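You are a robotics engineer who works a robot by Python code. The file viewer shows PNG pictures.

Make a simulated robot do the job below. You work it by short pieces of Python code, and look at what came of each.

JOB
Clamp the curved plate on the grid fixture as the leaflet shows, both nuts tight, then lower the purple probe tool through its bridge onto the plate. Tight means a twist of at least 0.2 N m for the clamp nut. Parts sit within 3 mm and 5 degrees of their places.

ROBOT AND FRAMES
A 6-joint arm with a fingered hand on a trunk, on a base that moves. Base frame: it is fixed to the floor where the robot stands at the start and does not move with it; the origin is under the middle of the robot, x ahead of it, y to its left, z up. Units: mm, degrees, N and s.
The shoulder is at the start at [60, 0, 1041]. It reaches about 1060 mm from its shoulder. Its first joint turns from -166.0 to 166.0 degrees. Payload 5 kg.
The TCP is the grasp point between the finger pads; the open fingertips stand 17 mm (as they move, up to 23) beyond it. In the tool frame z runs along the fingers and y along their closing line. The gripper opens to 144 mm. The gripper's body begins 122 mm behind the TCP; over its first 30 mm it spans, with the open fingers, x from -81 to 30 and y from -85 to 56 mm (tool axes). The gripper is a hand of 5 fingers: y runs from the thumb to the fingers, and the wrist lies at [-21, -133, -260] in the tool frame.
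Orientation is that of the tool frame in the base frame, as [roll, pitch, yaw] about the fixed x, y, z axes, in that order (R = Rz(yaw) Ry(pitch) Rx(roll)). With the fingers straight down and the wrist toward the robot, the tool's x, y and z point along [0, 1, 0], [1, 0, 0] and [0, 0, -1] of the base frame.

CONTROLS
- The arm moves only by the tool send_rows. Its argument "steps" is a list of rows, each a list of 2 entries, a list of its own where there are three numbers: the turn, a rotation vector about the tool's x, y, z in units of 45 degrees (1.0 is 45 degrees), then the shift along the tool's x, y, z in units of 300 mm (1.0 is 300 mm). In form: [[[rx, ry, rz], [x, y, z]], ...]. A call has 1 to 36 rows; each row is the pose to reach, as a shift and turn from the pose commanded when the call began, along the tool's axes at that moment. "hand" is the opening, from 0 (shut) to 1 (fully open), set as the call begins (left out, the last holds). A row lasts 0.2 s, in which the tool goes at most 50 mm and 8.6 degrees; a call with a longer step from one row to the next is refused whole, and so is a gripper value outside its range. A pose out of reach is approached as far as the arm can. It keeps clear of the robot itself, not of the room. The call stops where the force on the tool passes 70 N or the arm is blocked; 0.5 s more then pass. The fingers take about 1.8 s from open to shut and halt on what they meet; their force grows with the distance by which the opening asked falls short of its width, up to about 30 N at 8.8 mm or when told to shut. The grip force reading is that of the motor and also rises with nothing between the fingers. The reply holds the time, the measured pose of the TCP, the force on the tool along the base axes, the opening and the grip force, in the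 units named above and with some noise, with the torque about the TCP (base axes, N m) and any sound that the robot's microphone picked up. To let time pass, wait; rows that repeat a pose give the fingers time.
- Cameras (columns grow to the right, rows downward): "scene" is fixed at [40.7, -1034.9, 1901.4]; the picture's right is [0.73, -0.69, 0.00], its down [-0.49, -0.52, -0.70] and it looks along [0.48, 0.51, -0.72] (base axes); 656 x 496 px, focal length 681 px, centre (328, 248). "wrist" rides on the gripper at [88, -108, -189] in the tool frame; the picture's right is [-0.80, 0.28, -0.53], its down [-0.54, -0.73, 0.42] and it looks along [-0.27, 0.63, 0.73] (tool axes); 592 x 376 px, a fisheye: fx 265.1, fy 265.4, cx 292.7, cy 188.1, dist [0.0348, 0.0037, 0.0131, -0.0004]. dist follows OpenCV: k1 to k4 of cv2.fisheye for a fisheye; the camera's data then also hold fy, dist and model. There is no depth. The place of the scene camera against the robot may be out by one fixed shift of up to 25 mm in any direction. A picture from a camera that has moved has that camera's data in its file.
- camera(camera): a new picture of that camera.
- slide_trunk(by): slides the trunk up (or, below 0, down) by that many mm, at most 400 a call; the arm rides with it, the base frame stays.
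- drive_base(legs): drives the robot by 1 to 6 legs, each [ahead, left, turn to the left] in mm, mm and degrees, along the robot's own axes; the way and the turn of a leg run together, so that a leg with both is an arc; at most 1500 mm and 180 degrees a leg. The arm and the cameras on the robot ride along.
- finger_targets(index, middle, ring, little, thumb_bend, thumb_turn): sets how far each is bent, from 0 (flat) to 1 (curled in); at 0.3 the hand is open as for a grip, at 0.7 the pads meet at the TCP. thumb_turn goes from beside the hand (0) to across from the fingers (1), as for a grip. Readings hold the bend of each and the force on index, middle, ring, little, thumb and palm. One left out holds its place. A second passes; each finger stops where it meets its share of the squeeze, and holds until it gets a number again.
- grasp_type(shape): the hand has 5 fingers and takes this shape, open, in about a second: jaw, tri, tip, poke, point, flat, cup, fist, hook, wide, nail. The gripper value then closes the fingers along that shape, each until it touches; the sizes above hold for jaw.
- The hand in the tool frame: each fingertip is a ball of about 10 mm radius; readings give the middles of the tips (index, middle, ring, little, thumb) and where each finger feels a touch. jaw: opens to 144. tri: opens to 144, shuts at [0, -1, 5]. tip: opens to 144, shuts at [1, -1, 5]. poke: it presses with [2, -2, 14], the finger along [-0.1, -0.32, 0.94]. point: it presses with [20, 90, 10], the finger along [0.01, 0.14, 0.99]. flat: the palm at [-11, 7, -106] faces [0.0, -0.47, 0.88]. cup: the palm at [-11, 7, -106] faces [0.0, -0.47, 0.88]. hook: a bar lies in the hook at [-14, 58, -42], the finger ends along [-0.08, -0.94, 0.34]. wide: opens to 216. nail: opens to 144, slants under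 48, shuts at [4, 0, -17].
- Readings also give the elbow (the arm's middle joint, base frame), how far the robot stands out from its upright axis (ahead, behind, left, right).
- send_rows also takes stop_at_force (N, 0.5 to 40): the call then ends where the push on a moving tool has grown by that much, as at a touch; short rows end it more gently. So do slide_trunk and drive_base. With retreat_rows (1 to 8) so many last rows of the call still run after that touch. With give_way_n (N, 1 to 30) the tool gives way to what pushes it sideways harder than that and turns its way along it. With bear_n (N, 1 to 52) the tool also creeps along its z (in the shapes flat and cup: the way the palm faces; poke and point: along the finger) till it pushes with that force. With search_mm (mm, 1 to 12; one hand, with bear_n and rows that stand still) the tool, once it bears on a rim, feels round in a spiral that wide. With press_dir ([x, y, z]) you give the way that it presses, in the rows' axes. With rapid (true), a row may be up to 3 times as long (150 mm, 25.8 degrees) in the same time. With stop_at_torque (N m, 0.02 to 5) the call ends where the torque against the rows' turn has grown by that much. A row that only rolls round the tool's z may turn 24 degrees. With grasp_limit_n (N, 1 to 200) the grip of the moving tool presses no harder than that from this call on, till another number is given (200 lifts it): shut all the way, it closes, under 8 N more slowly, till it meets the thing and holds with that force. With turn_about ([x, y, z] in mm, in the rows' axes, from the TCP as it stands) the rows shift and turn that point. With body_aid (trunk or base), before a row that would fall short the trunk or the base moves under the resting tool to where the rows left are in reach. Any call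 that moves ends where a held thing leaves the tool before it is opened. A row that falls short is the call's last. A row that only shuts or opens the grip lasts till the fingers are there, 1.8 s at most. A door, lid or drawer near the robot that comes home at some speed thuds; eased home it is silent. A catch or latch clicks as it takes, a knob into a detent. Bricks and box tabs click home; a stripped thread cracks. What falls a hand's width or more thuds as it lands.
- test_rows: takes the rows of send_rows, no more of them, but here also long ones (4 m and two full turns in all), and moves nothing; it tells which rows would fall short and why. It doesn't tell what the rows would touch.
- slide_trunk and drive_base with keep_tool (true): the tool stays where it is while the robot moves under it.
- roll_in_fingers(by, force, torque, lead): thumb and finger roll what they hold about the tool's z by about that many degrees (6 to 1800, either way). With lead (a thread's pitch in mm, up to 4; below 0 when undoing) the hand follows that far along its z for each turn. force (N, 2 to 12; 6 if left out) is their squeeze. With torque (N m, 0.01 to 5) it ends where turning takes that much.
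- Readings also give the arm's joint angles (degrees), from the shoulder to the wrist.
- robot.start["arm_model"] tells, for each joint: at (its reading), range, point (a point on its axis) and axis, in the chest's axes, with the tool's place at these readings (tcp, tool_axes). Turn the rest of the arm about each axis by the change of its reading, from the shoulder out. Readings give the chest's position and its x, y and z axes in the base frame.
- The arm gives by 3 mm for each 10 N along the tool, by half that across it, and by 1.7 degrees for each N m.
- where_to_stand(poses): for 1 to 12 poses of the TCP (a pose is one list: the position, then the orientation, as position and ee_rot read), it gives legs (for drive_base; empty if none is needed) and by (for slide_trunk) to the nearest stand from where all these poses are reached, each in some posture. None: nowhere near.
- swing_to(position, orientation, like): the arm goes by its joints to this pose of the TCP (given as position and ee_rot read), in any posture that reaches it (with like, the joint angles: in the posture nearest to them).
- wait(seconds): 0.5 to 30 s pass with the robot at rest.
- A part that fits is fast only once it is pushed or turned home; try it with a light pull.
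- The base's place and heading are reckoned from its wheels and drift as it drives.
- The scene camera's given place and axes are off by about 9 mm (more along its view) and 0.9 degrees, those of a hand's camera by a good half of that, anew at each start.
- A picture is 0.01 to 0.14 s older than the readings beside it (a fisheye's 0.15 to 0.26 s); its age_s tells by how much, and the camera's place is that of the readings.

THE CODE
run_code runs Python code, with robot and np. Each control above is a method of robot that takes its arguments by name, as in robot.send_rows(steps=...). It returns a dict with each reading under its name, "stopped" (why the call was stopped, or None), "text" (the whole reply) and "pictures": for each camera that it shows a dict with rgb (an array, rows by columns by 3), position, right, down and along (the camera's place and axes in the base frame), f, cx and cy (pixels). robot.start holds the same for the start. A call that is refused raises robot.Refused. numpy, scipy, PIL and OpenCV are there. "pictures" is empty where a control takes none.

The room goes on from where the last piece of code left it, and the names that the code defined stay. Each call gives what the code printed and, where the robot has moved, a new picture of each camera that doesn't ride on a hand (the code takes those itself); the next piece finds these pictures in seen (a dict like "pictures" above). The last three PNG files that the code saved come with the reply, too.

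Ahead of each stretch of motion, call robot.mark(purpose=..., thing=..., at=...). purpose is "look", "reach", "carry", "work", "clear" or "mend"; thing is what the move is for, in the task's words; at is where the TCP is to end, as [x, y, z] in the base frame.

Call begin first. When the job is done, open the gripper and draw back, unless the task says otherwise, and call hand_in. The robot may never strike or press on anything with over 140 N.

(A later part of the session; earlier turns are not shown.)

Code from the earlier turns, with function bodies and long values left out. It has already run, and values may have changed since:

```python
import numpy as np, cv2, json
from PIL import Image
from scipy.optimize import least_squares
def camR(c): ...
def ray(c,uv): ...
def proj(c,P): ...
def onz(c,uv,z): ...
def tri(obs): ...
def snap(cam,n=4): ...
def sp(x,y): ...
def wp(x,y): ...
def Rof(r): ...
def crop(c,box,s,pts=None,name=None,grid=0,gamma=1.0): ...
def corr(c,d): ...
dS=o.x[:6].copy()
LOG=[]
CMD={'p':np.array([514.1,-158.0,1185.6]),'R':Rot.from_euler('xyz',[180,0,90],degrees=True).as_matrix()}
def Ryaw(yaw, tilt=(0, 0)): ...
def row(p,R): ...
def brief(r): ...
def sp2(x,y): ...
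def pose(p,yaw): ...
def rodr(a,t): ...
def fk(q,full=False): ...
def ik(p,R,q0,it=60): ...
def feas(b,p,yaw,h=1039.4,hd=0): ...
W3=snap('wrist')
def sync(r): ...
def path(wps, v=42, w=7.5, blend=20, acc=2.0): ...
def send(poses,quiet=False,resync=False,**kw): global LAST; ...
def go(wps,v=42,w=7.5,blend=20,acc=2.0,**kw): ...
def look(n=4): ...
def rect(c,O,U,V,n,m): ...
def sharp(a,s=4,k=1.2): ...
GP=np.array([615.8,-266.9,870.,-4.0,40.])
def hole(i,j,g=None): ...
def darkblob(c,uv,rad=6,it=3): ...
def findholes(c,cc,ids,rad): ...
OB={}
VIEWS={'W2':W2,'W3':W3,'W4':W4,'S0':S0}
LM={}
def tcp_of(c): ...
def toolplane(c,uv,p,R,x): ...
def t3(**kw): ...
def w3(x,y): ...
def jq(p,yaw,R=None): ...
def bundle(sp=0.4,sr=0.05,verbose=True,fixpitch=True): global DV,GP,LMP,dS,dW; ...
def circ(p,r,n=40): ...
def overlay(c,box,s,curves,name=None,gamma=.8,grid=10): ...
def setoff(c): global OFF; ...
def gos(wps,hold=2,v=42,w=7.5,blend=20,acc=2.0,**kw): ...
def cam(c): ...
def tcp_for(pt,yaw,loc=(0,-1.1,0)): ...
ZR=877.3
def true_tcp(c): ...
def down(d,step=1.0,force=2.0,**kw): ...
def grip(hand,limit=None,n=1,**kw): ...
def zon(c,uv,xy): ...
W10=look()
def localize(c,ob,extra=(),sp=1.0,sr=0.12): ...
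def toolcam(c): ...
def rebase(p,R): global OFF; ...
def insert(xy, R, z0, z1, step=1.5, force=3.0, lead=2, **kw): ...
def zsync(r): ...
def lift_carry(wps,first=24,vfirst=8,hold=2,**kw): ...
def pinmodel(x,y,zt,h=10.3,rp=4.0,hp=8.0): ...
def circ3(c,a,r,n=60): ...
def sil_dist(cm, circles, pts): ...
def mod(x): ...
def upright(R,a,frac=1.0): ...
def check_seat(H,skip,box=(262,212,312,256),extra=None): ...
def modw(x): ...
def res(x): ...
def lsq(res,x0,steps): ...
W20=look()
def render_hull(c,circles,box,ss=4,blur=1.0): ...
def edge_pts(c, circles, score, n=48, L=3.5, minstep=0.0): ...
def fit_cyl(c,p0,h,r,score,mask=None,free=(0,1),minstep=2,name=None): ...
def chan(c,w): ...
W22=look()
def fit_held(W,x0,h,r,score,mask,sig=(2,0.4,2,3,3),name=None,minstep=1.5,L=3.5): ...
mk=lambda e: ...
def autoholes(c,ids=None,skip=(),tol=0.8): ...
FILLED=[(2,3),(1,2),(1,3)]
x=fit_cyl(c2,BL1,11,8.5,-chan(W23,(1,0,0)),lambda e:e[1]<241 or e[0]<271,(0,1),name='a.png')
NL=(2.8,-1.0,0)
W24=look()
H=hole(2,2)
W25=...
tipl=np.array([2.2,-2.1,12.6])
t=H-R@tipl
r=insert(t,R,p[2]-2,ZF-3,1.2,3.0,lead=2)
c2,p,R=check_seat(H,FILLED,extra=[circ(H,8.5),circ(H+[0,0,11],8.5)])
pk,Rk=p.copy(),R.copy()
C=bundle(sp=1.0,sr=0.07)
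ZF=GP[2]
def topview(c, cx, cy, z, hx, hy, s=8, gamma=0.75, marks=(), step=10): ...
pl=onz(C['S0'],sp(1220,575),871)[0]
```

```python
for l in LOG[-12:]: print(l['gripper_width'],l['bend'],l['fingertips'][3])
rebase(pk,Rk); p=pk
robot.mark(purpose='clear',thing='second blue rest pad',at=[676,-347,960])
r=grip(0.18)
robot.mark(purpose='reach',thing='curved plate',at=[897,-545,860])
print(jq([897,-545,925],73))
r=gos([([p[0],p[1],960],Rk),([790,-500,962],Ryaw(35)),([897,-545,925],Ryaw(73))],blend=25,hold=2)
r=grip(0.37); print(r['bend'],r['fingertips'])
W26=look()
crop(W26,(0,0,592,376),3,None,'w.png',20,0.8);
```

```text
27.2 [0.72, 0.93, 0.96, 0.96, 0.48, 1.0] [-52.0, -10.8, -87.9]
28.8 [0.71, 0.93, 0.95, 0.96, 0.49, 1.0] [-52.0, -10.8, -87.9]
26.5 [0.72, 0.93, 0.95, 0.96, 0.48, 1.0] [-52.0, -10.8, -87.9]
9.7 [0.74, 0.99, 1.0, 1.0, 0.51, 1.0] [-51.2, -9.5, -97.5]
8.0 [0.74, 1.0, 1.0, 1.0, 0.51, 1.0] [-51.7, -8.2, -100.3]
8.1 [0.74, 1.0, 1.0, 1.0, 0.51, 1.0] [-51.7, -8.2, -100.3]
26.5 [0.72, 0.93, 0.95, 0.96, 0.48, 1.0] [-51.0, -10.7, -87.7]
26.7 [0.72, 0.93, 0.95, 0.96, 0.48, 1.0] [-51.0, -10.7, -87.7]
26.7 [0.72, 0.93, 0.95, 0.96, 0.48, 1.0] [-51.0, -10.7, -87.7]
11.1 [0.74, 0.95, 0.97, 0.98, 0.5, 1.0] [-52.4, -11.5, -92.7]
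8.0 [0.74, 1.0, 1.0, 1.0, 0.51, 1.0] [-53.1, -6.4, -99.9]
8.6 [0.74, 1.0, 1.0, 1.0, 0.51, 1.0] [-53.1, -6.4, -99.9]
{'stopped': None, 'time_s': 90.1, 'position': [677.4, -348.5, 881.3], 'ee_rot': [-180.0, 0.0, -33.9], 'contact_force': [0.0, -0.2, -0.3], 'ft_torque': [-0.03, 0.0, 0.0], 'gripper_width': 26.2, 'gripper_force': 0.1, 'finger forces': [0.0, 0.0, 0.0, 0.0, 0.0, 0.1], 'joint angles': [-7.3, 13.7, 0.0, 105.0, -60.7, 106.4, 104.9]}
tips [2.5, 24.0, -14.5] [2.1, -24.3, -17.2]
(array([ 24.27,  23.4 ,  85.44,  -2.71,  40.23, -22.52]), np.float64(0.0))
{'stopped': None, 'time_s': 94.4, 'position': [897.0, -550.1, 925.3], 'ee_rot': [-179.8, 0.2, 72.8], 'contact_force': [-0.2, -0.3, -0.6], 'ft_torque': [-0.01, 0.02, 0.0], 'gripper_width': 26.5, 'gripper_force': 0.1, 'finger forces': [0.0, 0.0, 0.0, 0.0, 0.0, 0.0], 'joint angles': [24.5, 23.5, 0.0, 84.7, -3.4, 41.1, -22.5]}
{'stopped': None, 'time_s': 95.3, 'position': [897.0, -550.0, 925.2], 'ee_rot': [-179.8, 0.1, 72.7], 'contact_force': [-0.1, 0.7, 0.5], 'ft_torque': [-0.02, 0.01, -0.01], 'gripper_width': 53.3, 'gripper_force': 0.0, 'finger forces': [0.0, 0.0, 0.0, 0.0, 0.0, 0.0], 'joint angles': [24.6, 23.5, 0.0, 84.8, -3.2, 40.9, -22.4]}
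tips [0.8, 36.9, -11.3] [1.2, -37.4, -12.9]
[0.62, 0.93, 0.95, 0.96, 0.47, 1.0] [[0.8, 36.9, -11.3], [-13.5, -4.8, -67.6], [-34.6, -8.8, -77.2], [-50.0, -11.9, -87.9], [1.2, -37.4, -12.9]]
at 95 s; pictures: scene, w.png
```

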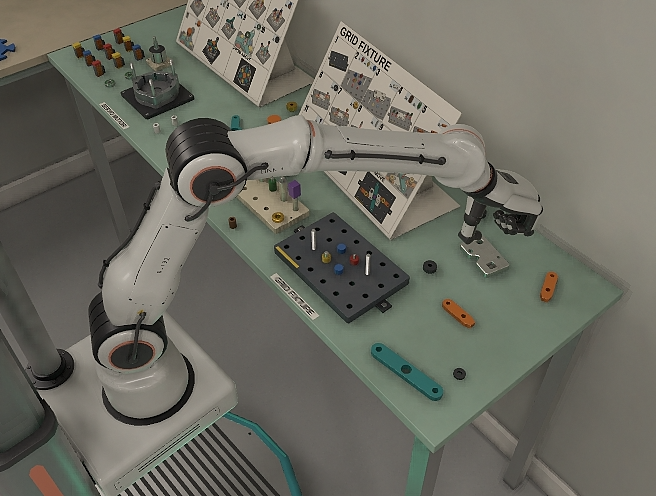

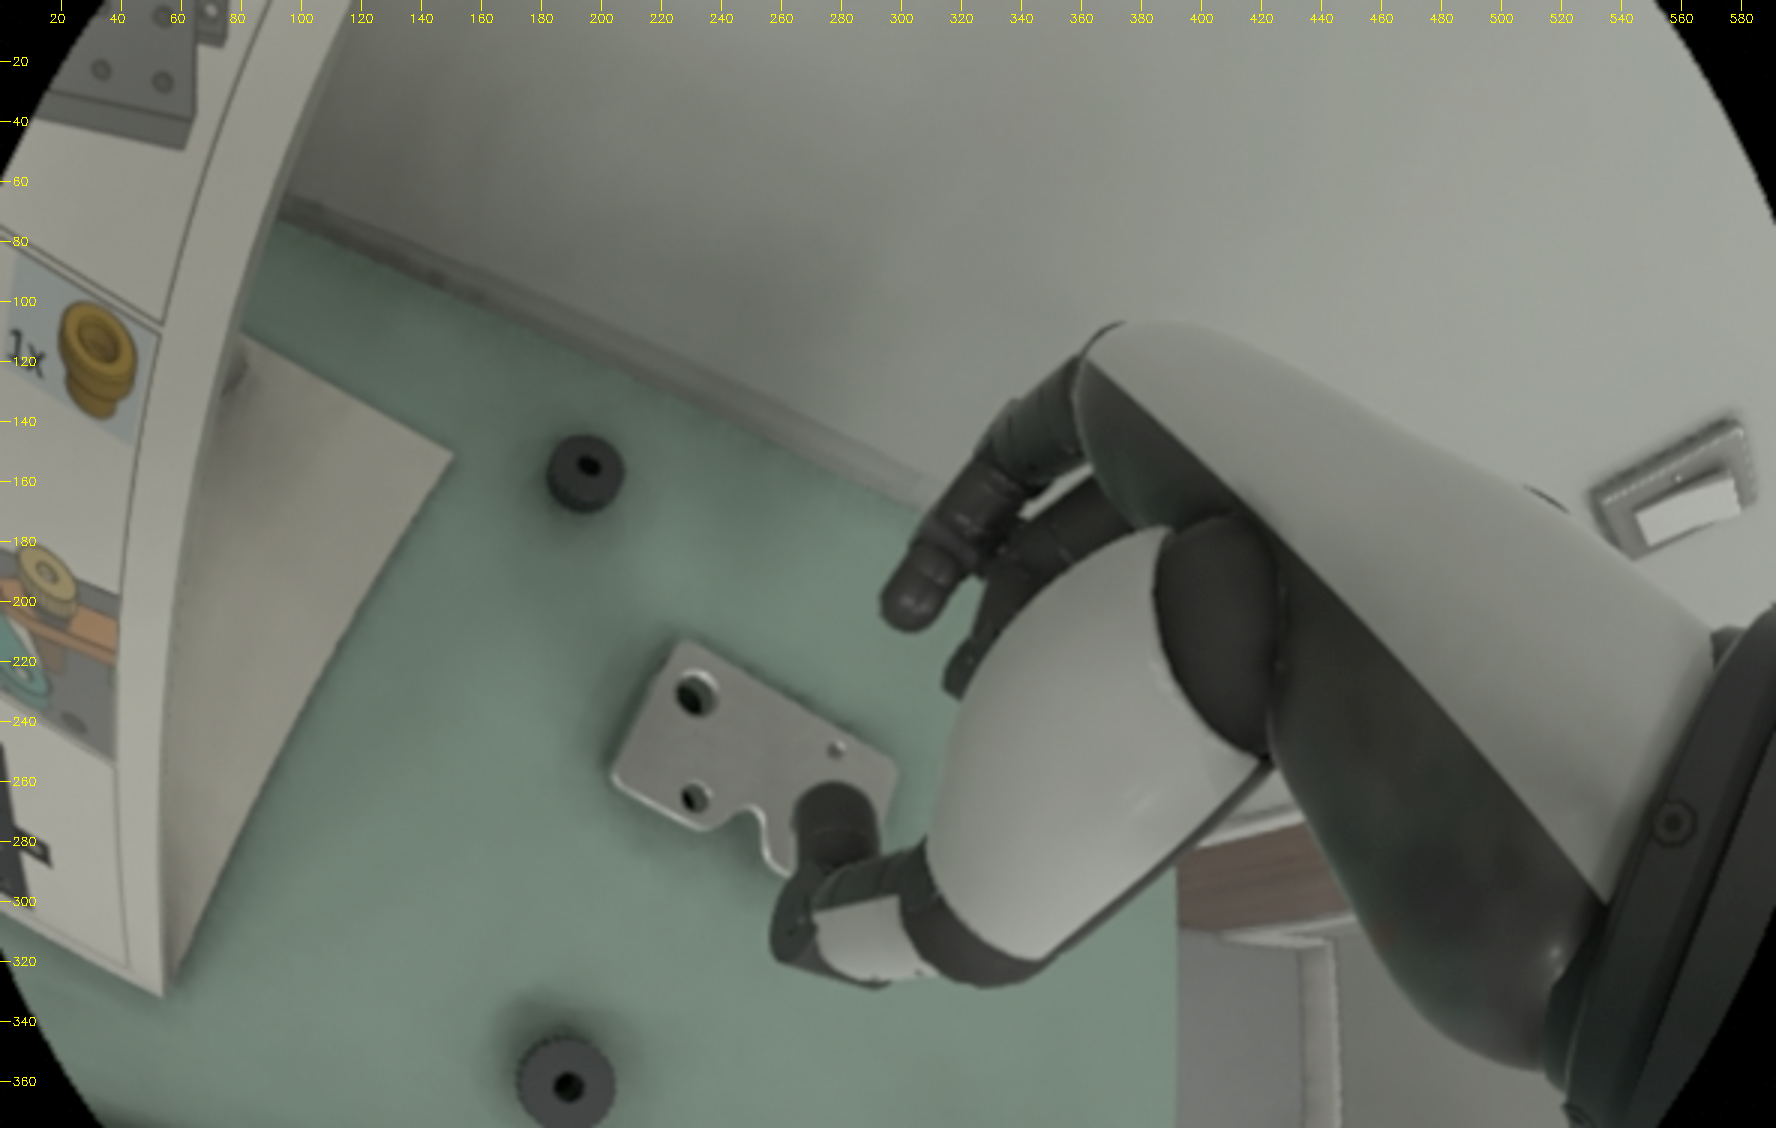

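```python
VIEWS['W26']=W26; OB['W26']={}
LM['bn2']['W26']=darkblob(W26,w3(568,1086),8); LM['bn3']['W26']=darkblob(W26,w3(589,465),5)
if LM['bn3']['W26'] is None: LM['bn3']['W26']=np.array(w3(589,465))
LM['plS']={'W26':np.array(w3(836.5,749.5)),'S0':proj(C['S0'],[906.3,-569.2,871])[0],'W3':proj(C['W3'],[906,-571.8,871])[0]}
LM['plY']={'W26':np.array(w3(696.5,797.5)),'S0':proj(C['S0'],[879.5,-519.5,871])[0]}
LM['leafBR']={'W26':np.array(w3(164,996)),'W3':np.array(w3(598,636))}
LM['leafTR']={'S0':np.array((280+1090/6-.5,10+618/6-.5)),'W3':np.array(w3(959,236)),'W4':np.array(w3(1444,421))}
LM['foot']={'W26':np.array(w3(455,456)),'S0':np.array(sp(1120,383))}
C=bundle(sp=1.0,sr=0.07,verbose=False)
for k in ['bn2','bn3','plS','plY','leafBR','leafTR','foot']: print(k,LMP[k],[np.round(proj(C[v],LMP[k])[0]-uv,1) for v,uv in LM[k].items()])
print(DV['W26'],true_tcp(C['W26'])[0],GP)
zt=(LMP['plS'][2]+LMP['plY'][2])/2
Image.fromarray(np.hstack([topview(C['S0'],895,-545,zt,55,58),topview(C['W26'],895,-545,zt,55,58)])).save('a.png')
crop(W26,(190,195,320,310),11,None,'b.png',10,0.8);
```

```text
bn2 [ 784.24 -492.07  877.03] [array([-0.3, -0.1]), array([0.1, 0. ]), array([-0. , -0.1]), array([ 0.2, -0.1])]
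bn3 [ 979.76 -461.83  877.78] [array([-0. , -0.3]), array([-0. ,  0.1]), array([0. , 0.1])]
plS [ 903.9  -570.81  873.95] [array([-0.1,  0.1]), array([ 0.1, -0. ]), array([ 0.2, -0.1])]
plY [ 876.62 -521.19  874.14] [array([ 0., -0.]), array([-0.,  0.])]
leafBR [ 786.32 -380.2   867.29] [array([-0.1, -0.1]), array([0.2, 0.3])]
leafTR [ 933.59 -406.95 1126.36] [array([-0.1, -0. ]), array([0. , 0.1]), array([-0., -0.])]
foot [ 971.66 -415.84  867.38] [array([-0.,  0.]), array([ 0.1, -0. ])]
[-0.1  -0.09  0.57 -0.   -0.    0.  ] [ 897.2  -549.45  925.73] [ 605.99 -259.66  880.4    -3.98   40.  ]
at 95 s; pictures: a.png, b.png
```

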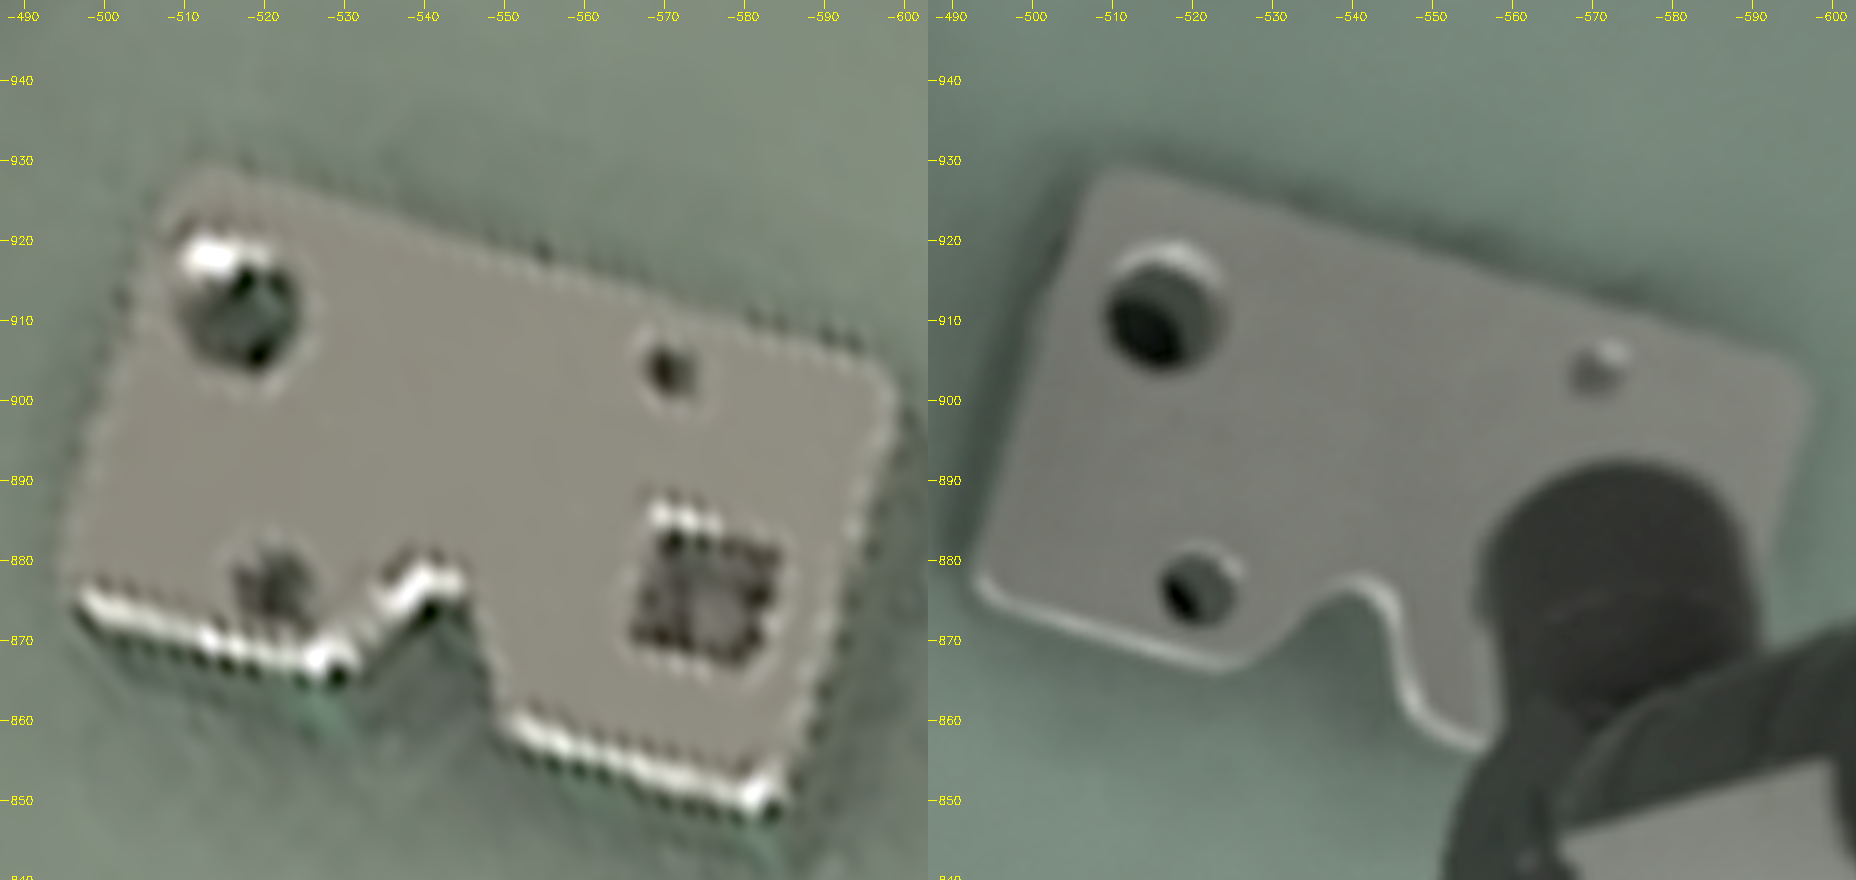

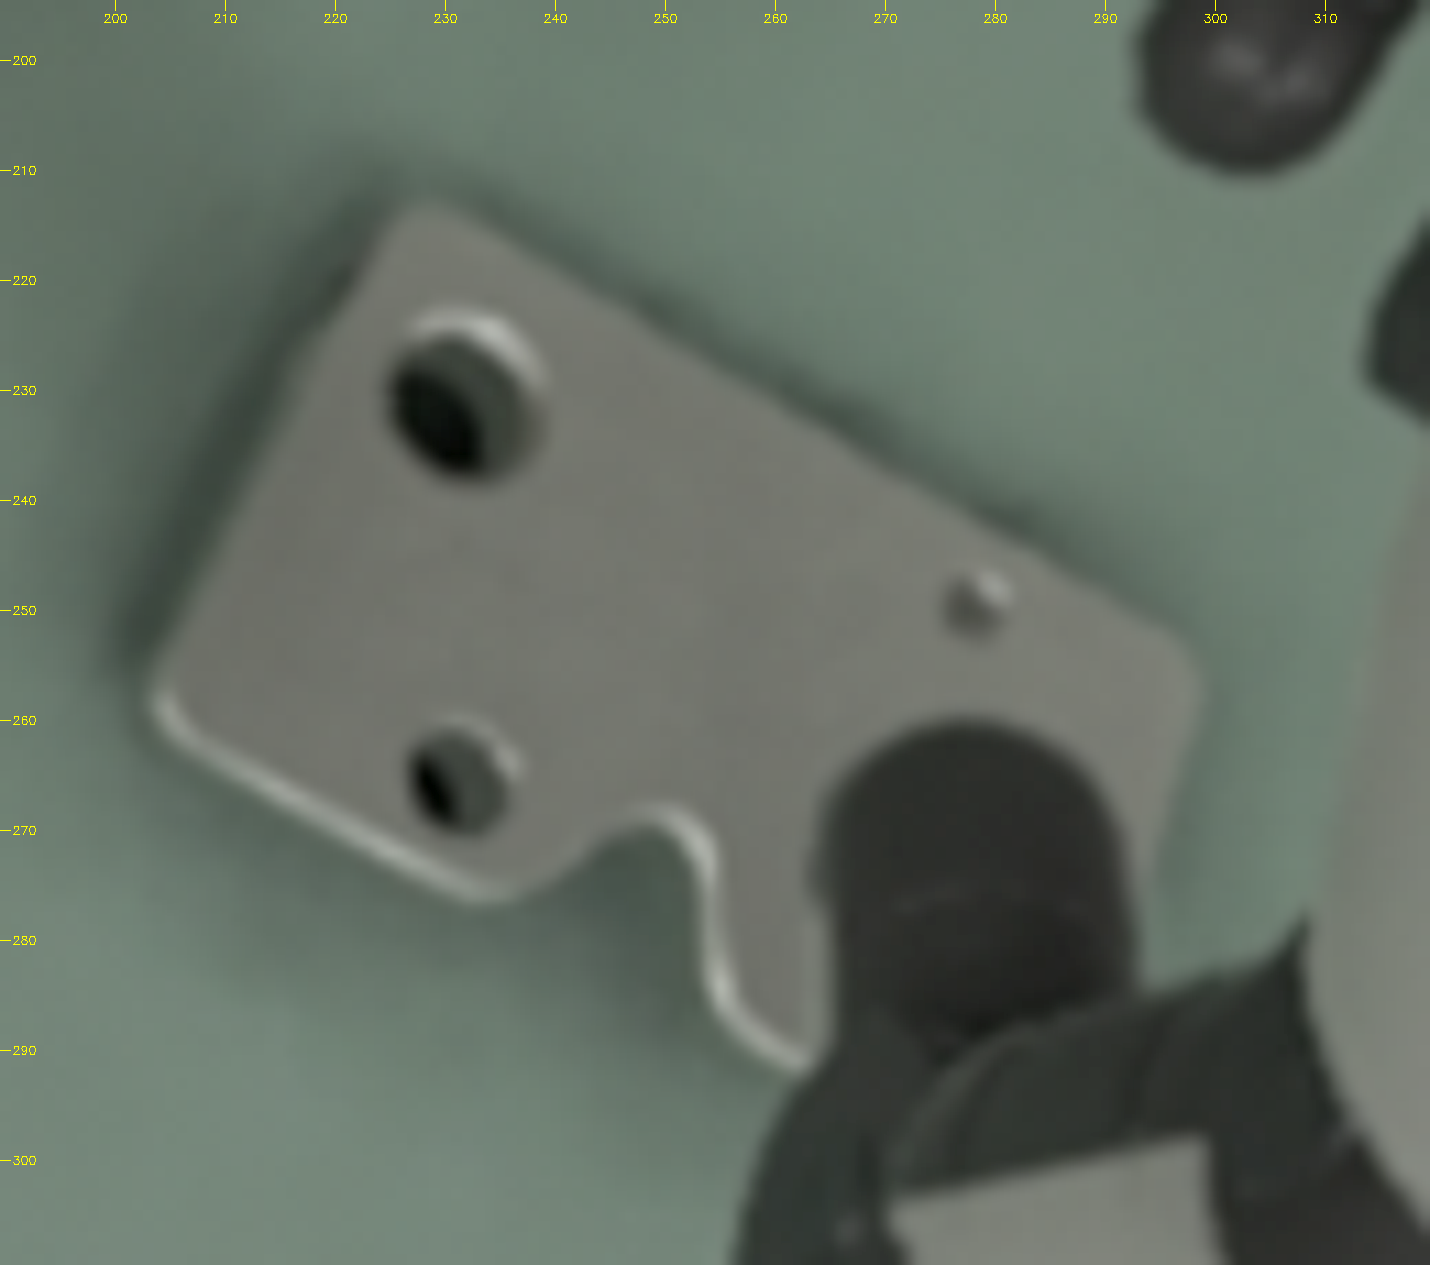

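```python
p,R=true_tcp(C['W26']); rebase(p,R); ZT=866.0
PLc=(LMP['plS']+LMP['plY'])/2; d=LMP['plS']-LMP['plY']; PLh=np.degrees(np.arctan2(d[1],d[0]))+45; print(PLc,PLh)
def uvw(h): h=np.radians(h); return np.array([[np.cos(h),-np.sin(h),0],[np.sin(h),np.cos(h),0],[0,0,1]])
Rg=Ryaw(90+PLh,(0,-9)); pin=np.array([1.6,-0.3,-16.0])
G=PLc+uvw(PLh)@[4.85,0.5,0]; G[2]=ZT+9.5
t=G+[0,0,15]-Rg@pin; print(t)
r=gos([(t,Rg)],v=14,w=3,hold=2,hand=0.335); print(r['fingertips'])
W27=look(); c2=cam(W27); p,R=tcp_of(W27)
ft=p+np.array(r['fingertips'])[[0,4]]@R.T
Image.fromarray(topview(c2,895,-545,874,55,58,marks=[LMP['plS'],LMP['plY'],circ(ft[0],10),circ(ft[1],10)])).save('a.png')
crop(W27,(180,140,370,320),7,None,'b.png',10,0.7);
```

```text
[ 890.26 -546.    874.04] -16.194962176164324
[ 894.21 -550.87  874.95]
{'stopped': None, 'time_s': 97.0, 'position': [894.0, -550.2, 874.0], 'ee_rot': [179.7, 8.7, 73.7], 'contact_force': [-0.4, -0.2, -1.3], 'ft_torque': [-0.03, 0.0, 0.01], 'gripper_width': 48.6, 'gripper_force': 0.1, 'finger forces': [0.1, 0.0, 0.0, 0.1, 0.0, 0.0], 'joint angles': [21.1, 24.5, 0.0, 91.0, -16.7, 30.9, -9.0]}
[[2.5, 33.5, -15.7], [-13.5, -4.8, -67.6], [-34.6, -8.8, -77.2], [-50.0, -11.9, -87.9], [1.8, -35.1, -16.9]]
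at 97 s; pictures: scene, a.png, b.png
```

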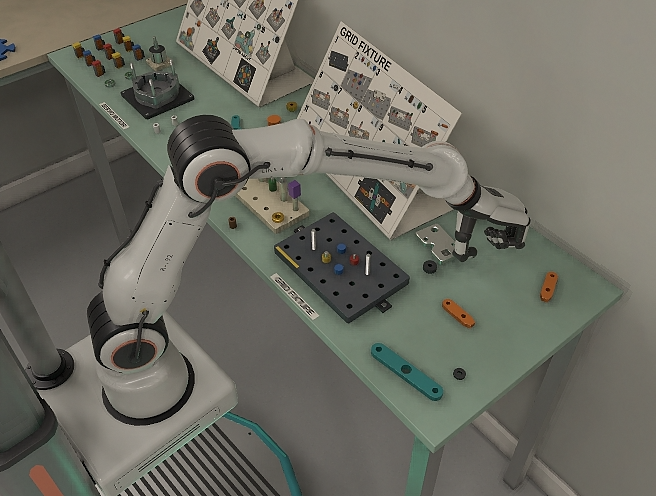

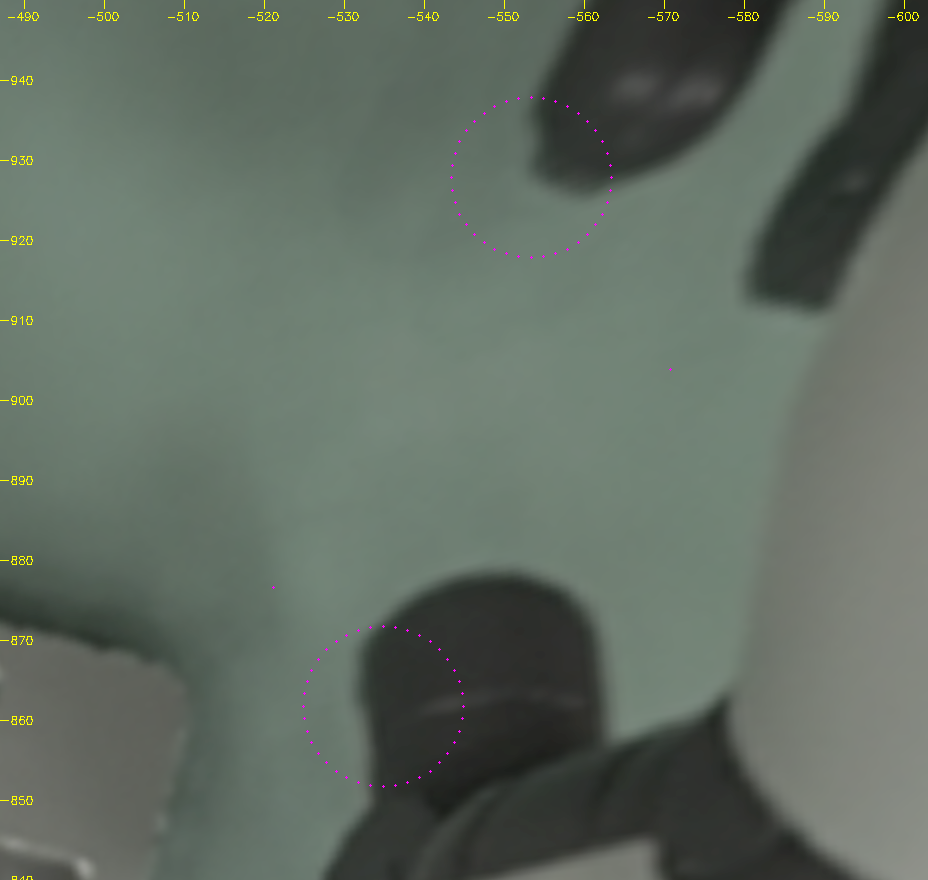

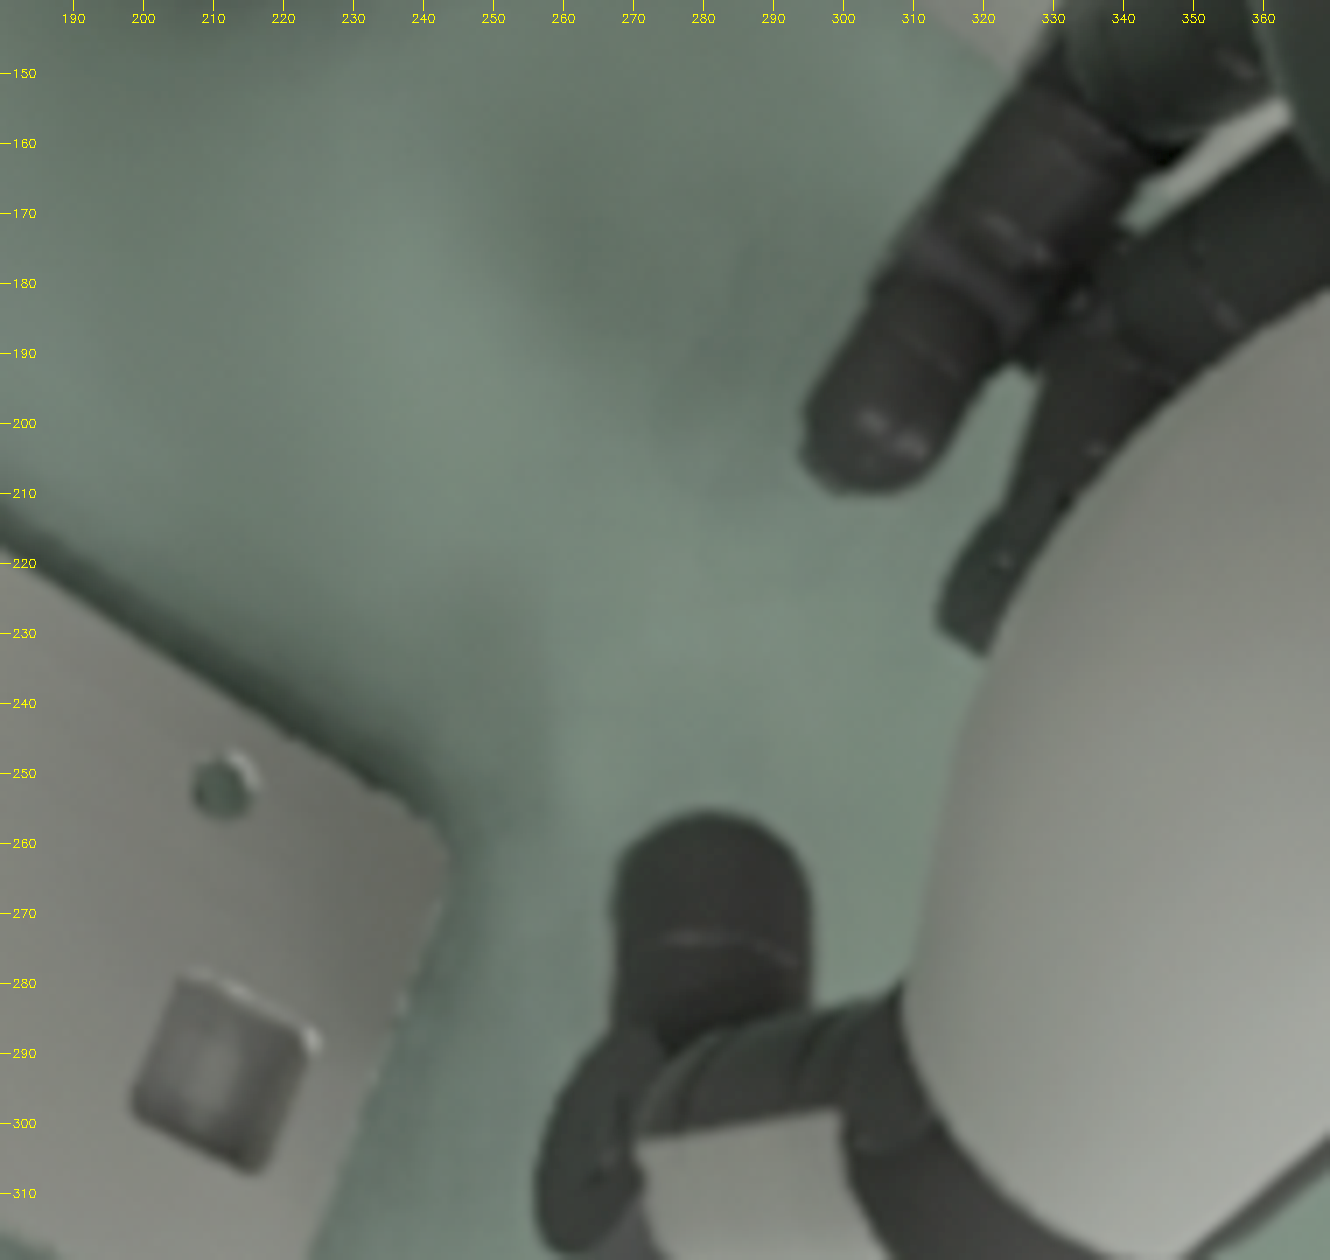

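```python
print(LOG[-2]['text']); print(LOG[-1]['text'])
S27=snap('scene',12); W27b=look()
crop(S27,(370,190,580,400),6,None,'a.png',10,0.8)
crop(W27b,(0,0,592,376),3,None,'w.png',20,0.8);
print(np.abs(W27b['rgb'].astype(int)-W27['rgb']).mean())
```

```text
time_s: 95.3
position: [897.0, -550.0, 925.2]
ee_rot: [-179.8, 0.1, 72.7]
contact_force: [-0.1, 0.7, 0.5]
mean force: [-0.01, 0.19, 0.02]
ft_torque: [-0.02, 0.01, -0.01]
gripper_width: 53.3
gripper_force: 0.0
shape: nail
bend: [0.62, 0.93, 0.95, 0.96, 0.47, 1.0]
finger forces: [0.0, 0.0, 0.0, 0.0, 0.0, 0.0]
fingertips: [[0.8, 36.9, -11.3], [-13.5, -4.8, -67.6], [-34.6, -8.8, -77.2], [-50.0, -11.9, -87.9], [1.2, -37.4, -12.9]]
joint angles: [24.6, 23.5, 0.0, 84.8, -3.2, 40.9, -22.4]
elbow: [400.0, -364.5, 1279.6]
joints allow a turn about the tool's z of: [100.0, -80.0]
trunk travel left (down, up): [-380.0, 210.0]
robot x, y, heading: [179.4, -289.3, 0.1]
stands out: [810.0, 319.0, 319.0, 355.0]
chest position: [178.1, -289.8, 970.6]
chest axes: [[1.0, 0.0012, -0.0012], [-0.0012, 1.0, 0.0003], [0.0012, -0.0003, 1.0]]
time_s: 97.0
position: [894.0, -550.2, 874.0]
ee_rot: [179.7, 8.7, 73.7]
contact_force: [-0.4, -0.2, -1.3]
mean force: [0.28, -0.15, -0.19]
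ft_torque: [-0.03, 0.0, 0.01]
gripper_width: 48.6
gripper_force: 0.1
shape: nail
bend: [0.66, 0.93, 0.95, 0.96, 0.48, 1.0]
finger forces: [0.1, 0.0, 0.0, 0.1, 0.0, 0.0]
fingertips: [[2.5, 33.5, -15.7], [-13.5, -4.8, -67.6], [-34.6, -8.8, -77.2], [-50.0, -11.9, -87.9], [1.8, -35.1, -16.9]]
joint angles: [21.1, 24.5, 0.0, 91.0, -16.7, 30.9, -9.0]
elbow: [405.8, -354.7, 1275.5]
joints allow a turn about the tool's z of: [0.0, 0.0]
trunk travel left (down, up): [-380.0, 210.0]
robot x, y, heading: [179.4, -289.3, 0.1]
stands out: [810.0, 319.0, 319.0, 336.0]
chest position: [178.1, -289.8, 970.6]
chest axes: [[1.0, 0.0012, -0.0013], [-0.0012, 1.0, 0.0002], [0.0013, -0.0002, 1.0]]
3.6920045045045047
at 97 s; pictures: a.png, w.png
```

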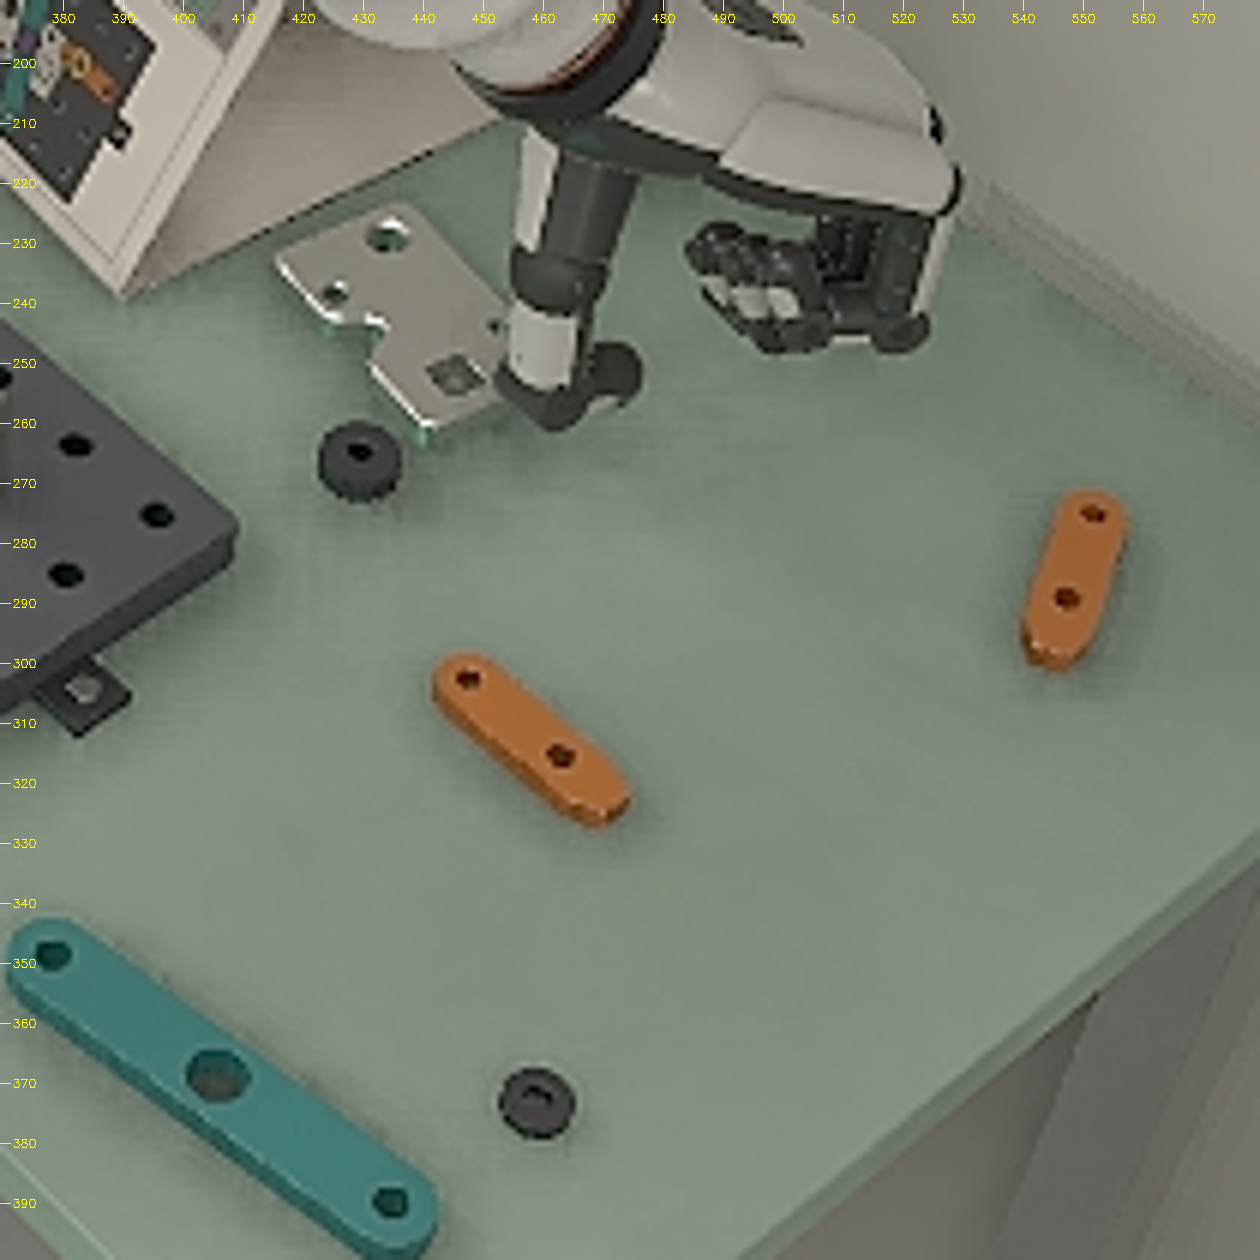

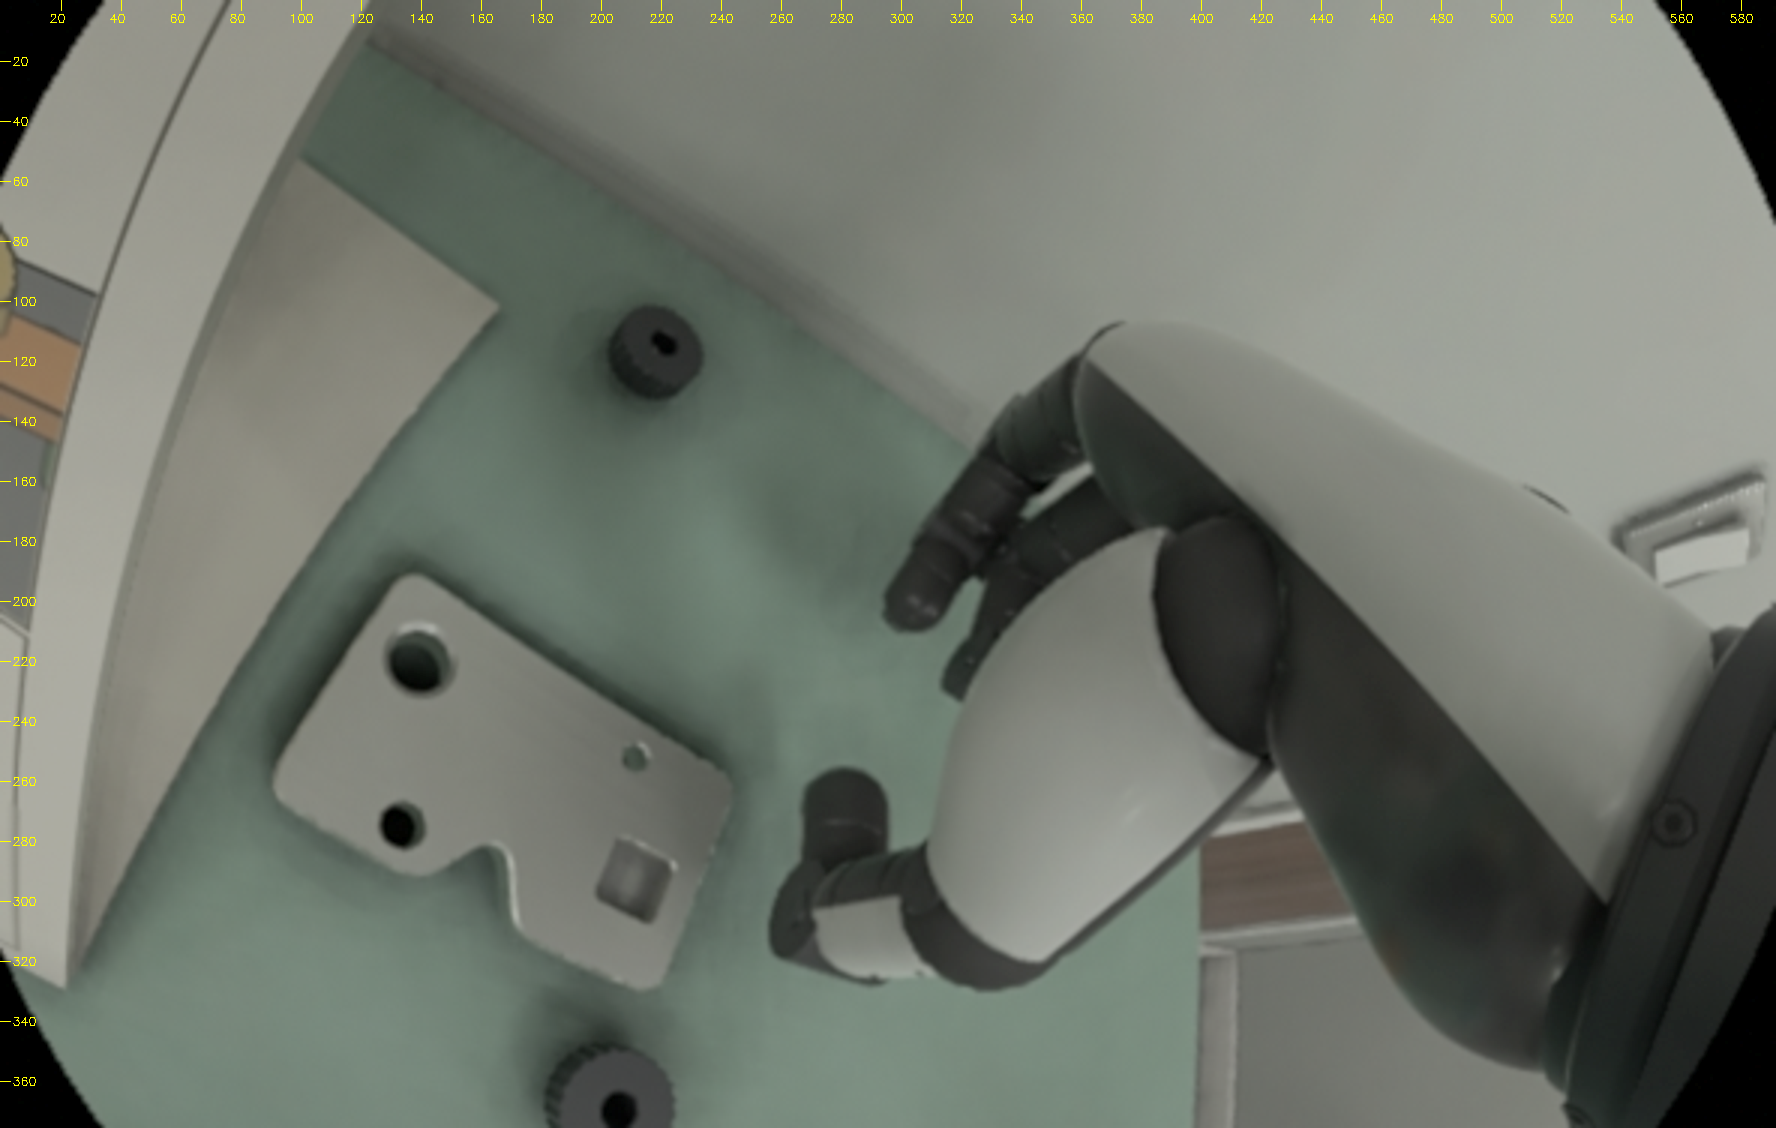

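```python
def localize2(c,pairs,sp=1.0,sr=0.08):
    cc=cam(c); P=np.array([a for a,b in pairs]); U=np.array([b for a,b in pairs])
    o=least_squares(lambda x:np.r_[((proj(corr(cc,x),P)-U)/0.4).ravel(),x[:3]/sp,x[3:]/sr],np.zeros(6)); c2=corr(cc,o.x); p,R=true_tcp(c2)
    print('loc2 rms %.2f'%np.sqrt(((proj(c2,P)-U)**2).mean()),o.x,'tcp',p,'OFF',p-CMD['p']); return c2,p,R
c2,p,R=localize2(W27b,[(LMP['bn2'],darkblob(W27b,w3(619,1110),5) if darkblob(W27b,w3(619,1110),5) is not None else w3(619,1110)),(LMP['bn3'],w3(664,342)),(LMP['foot'],w3(501,309)),(LMP['leafBR'],w3(68,989))])
Image.fromarray(np.hstack([topview(corr(S27,dS),848,-460,874,55,58),topview(c2,848,-460,874,55,58)])).save('a.png')
crop(W27b,(85,180,255,340),8,None,'b.png',10,0.7);
```

```text
loc2 rms 0.41 [ 1.06 -0.47 -0.55 -0.1   0.03  0.07] tcp [ 894.26 -549.24  874.82] OFF [ 0.05  1.63 -0.13]
at 97 s; pictures: a.png, b.png
```

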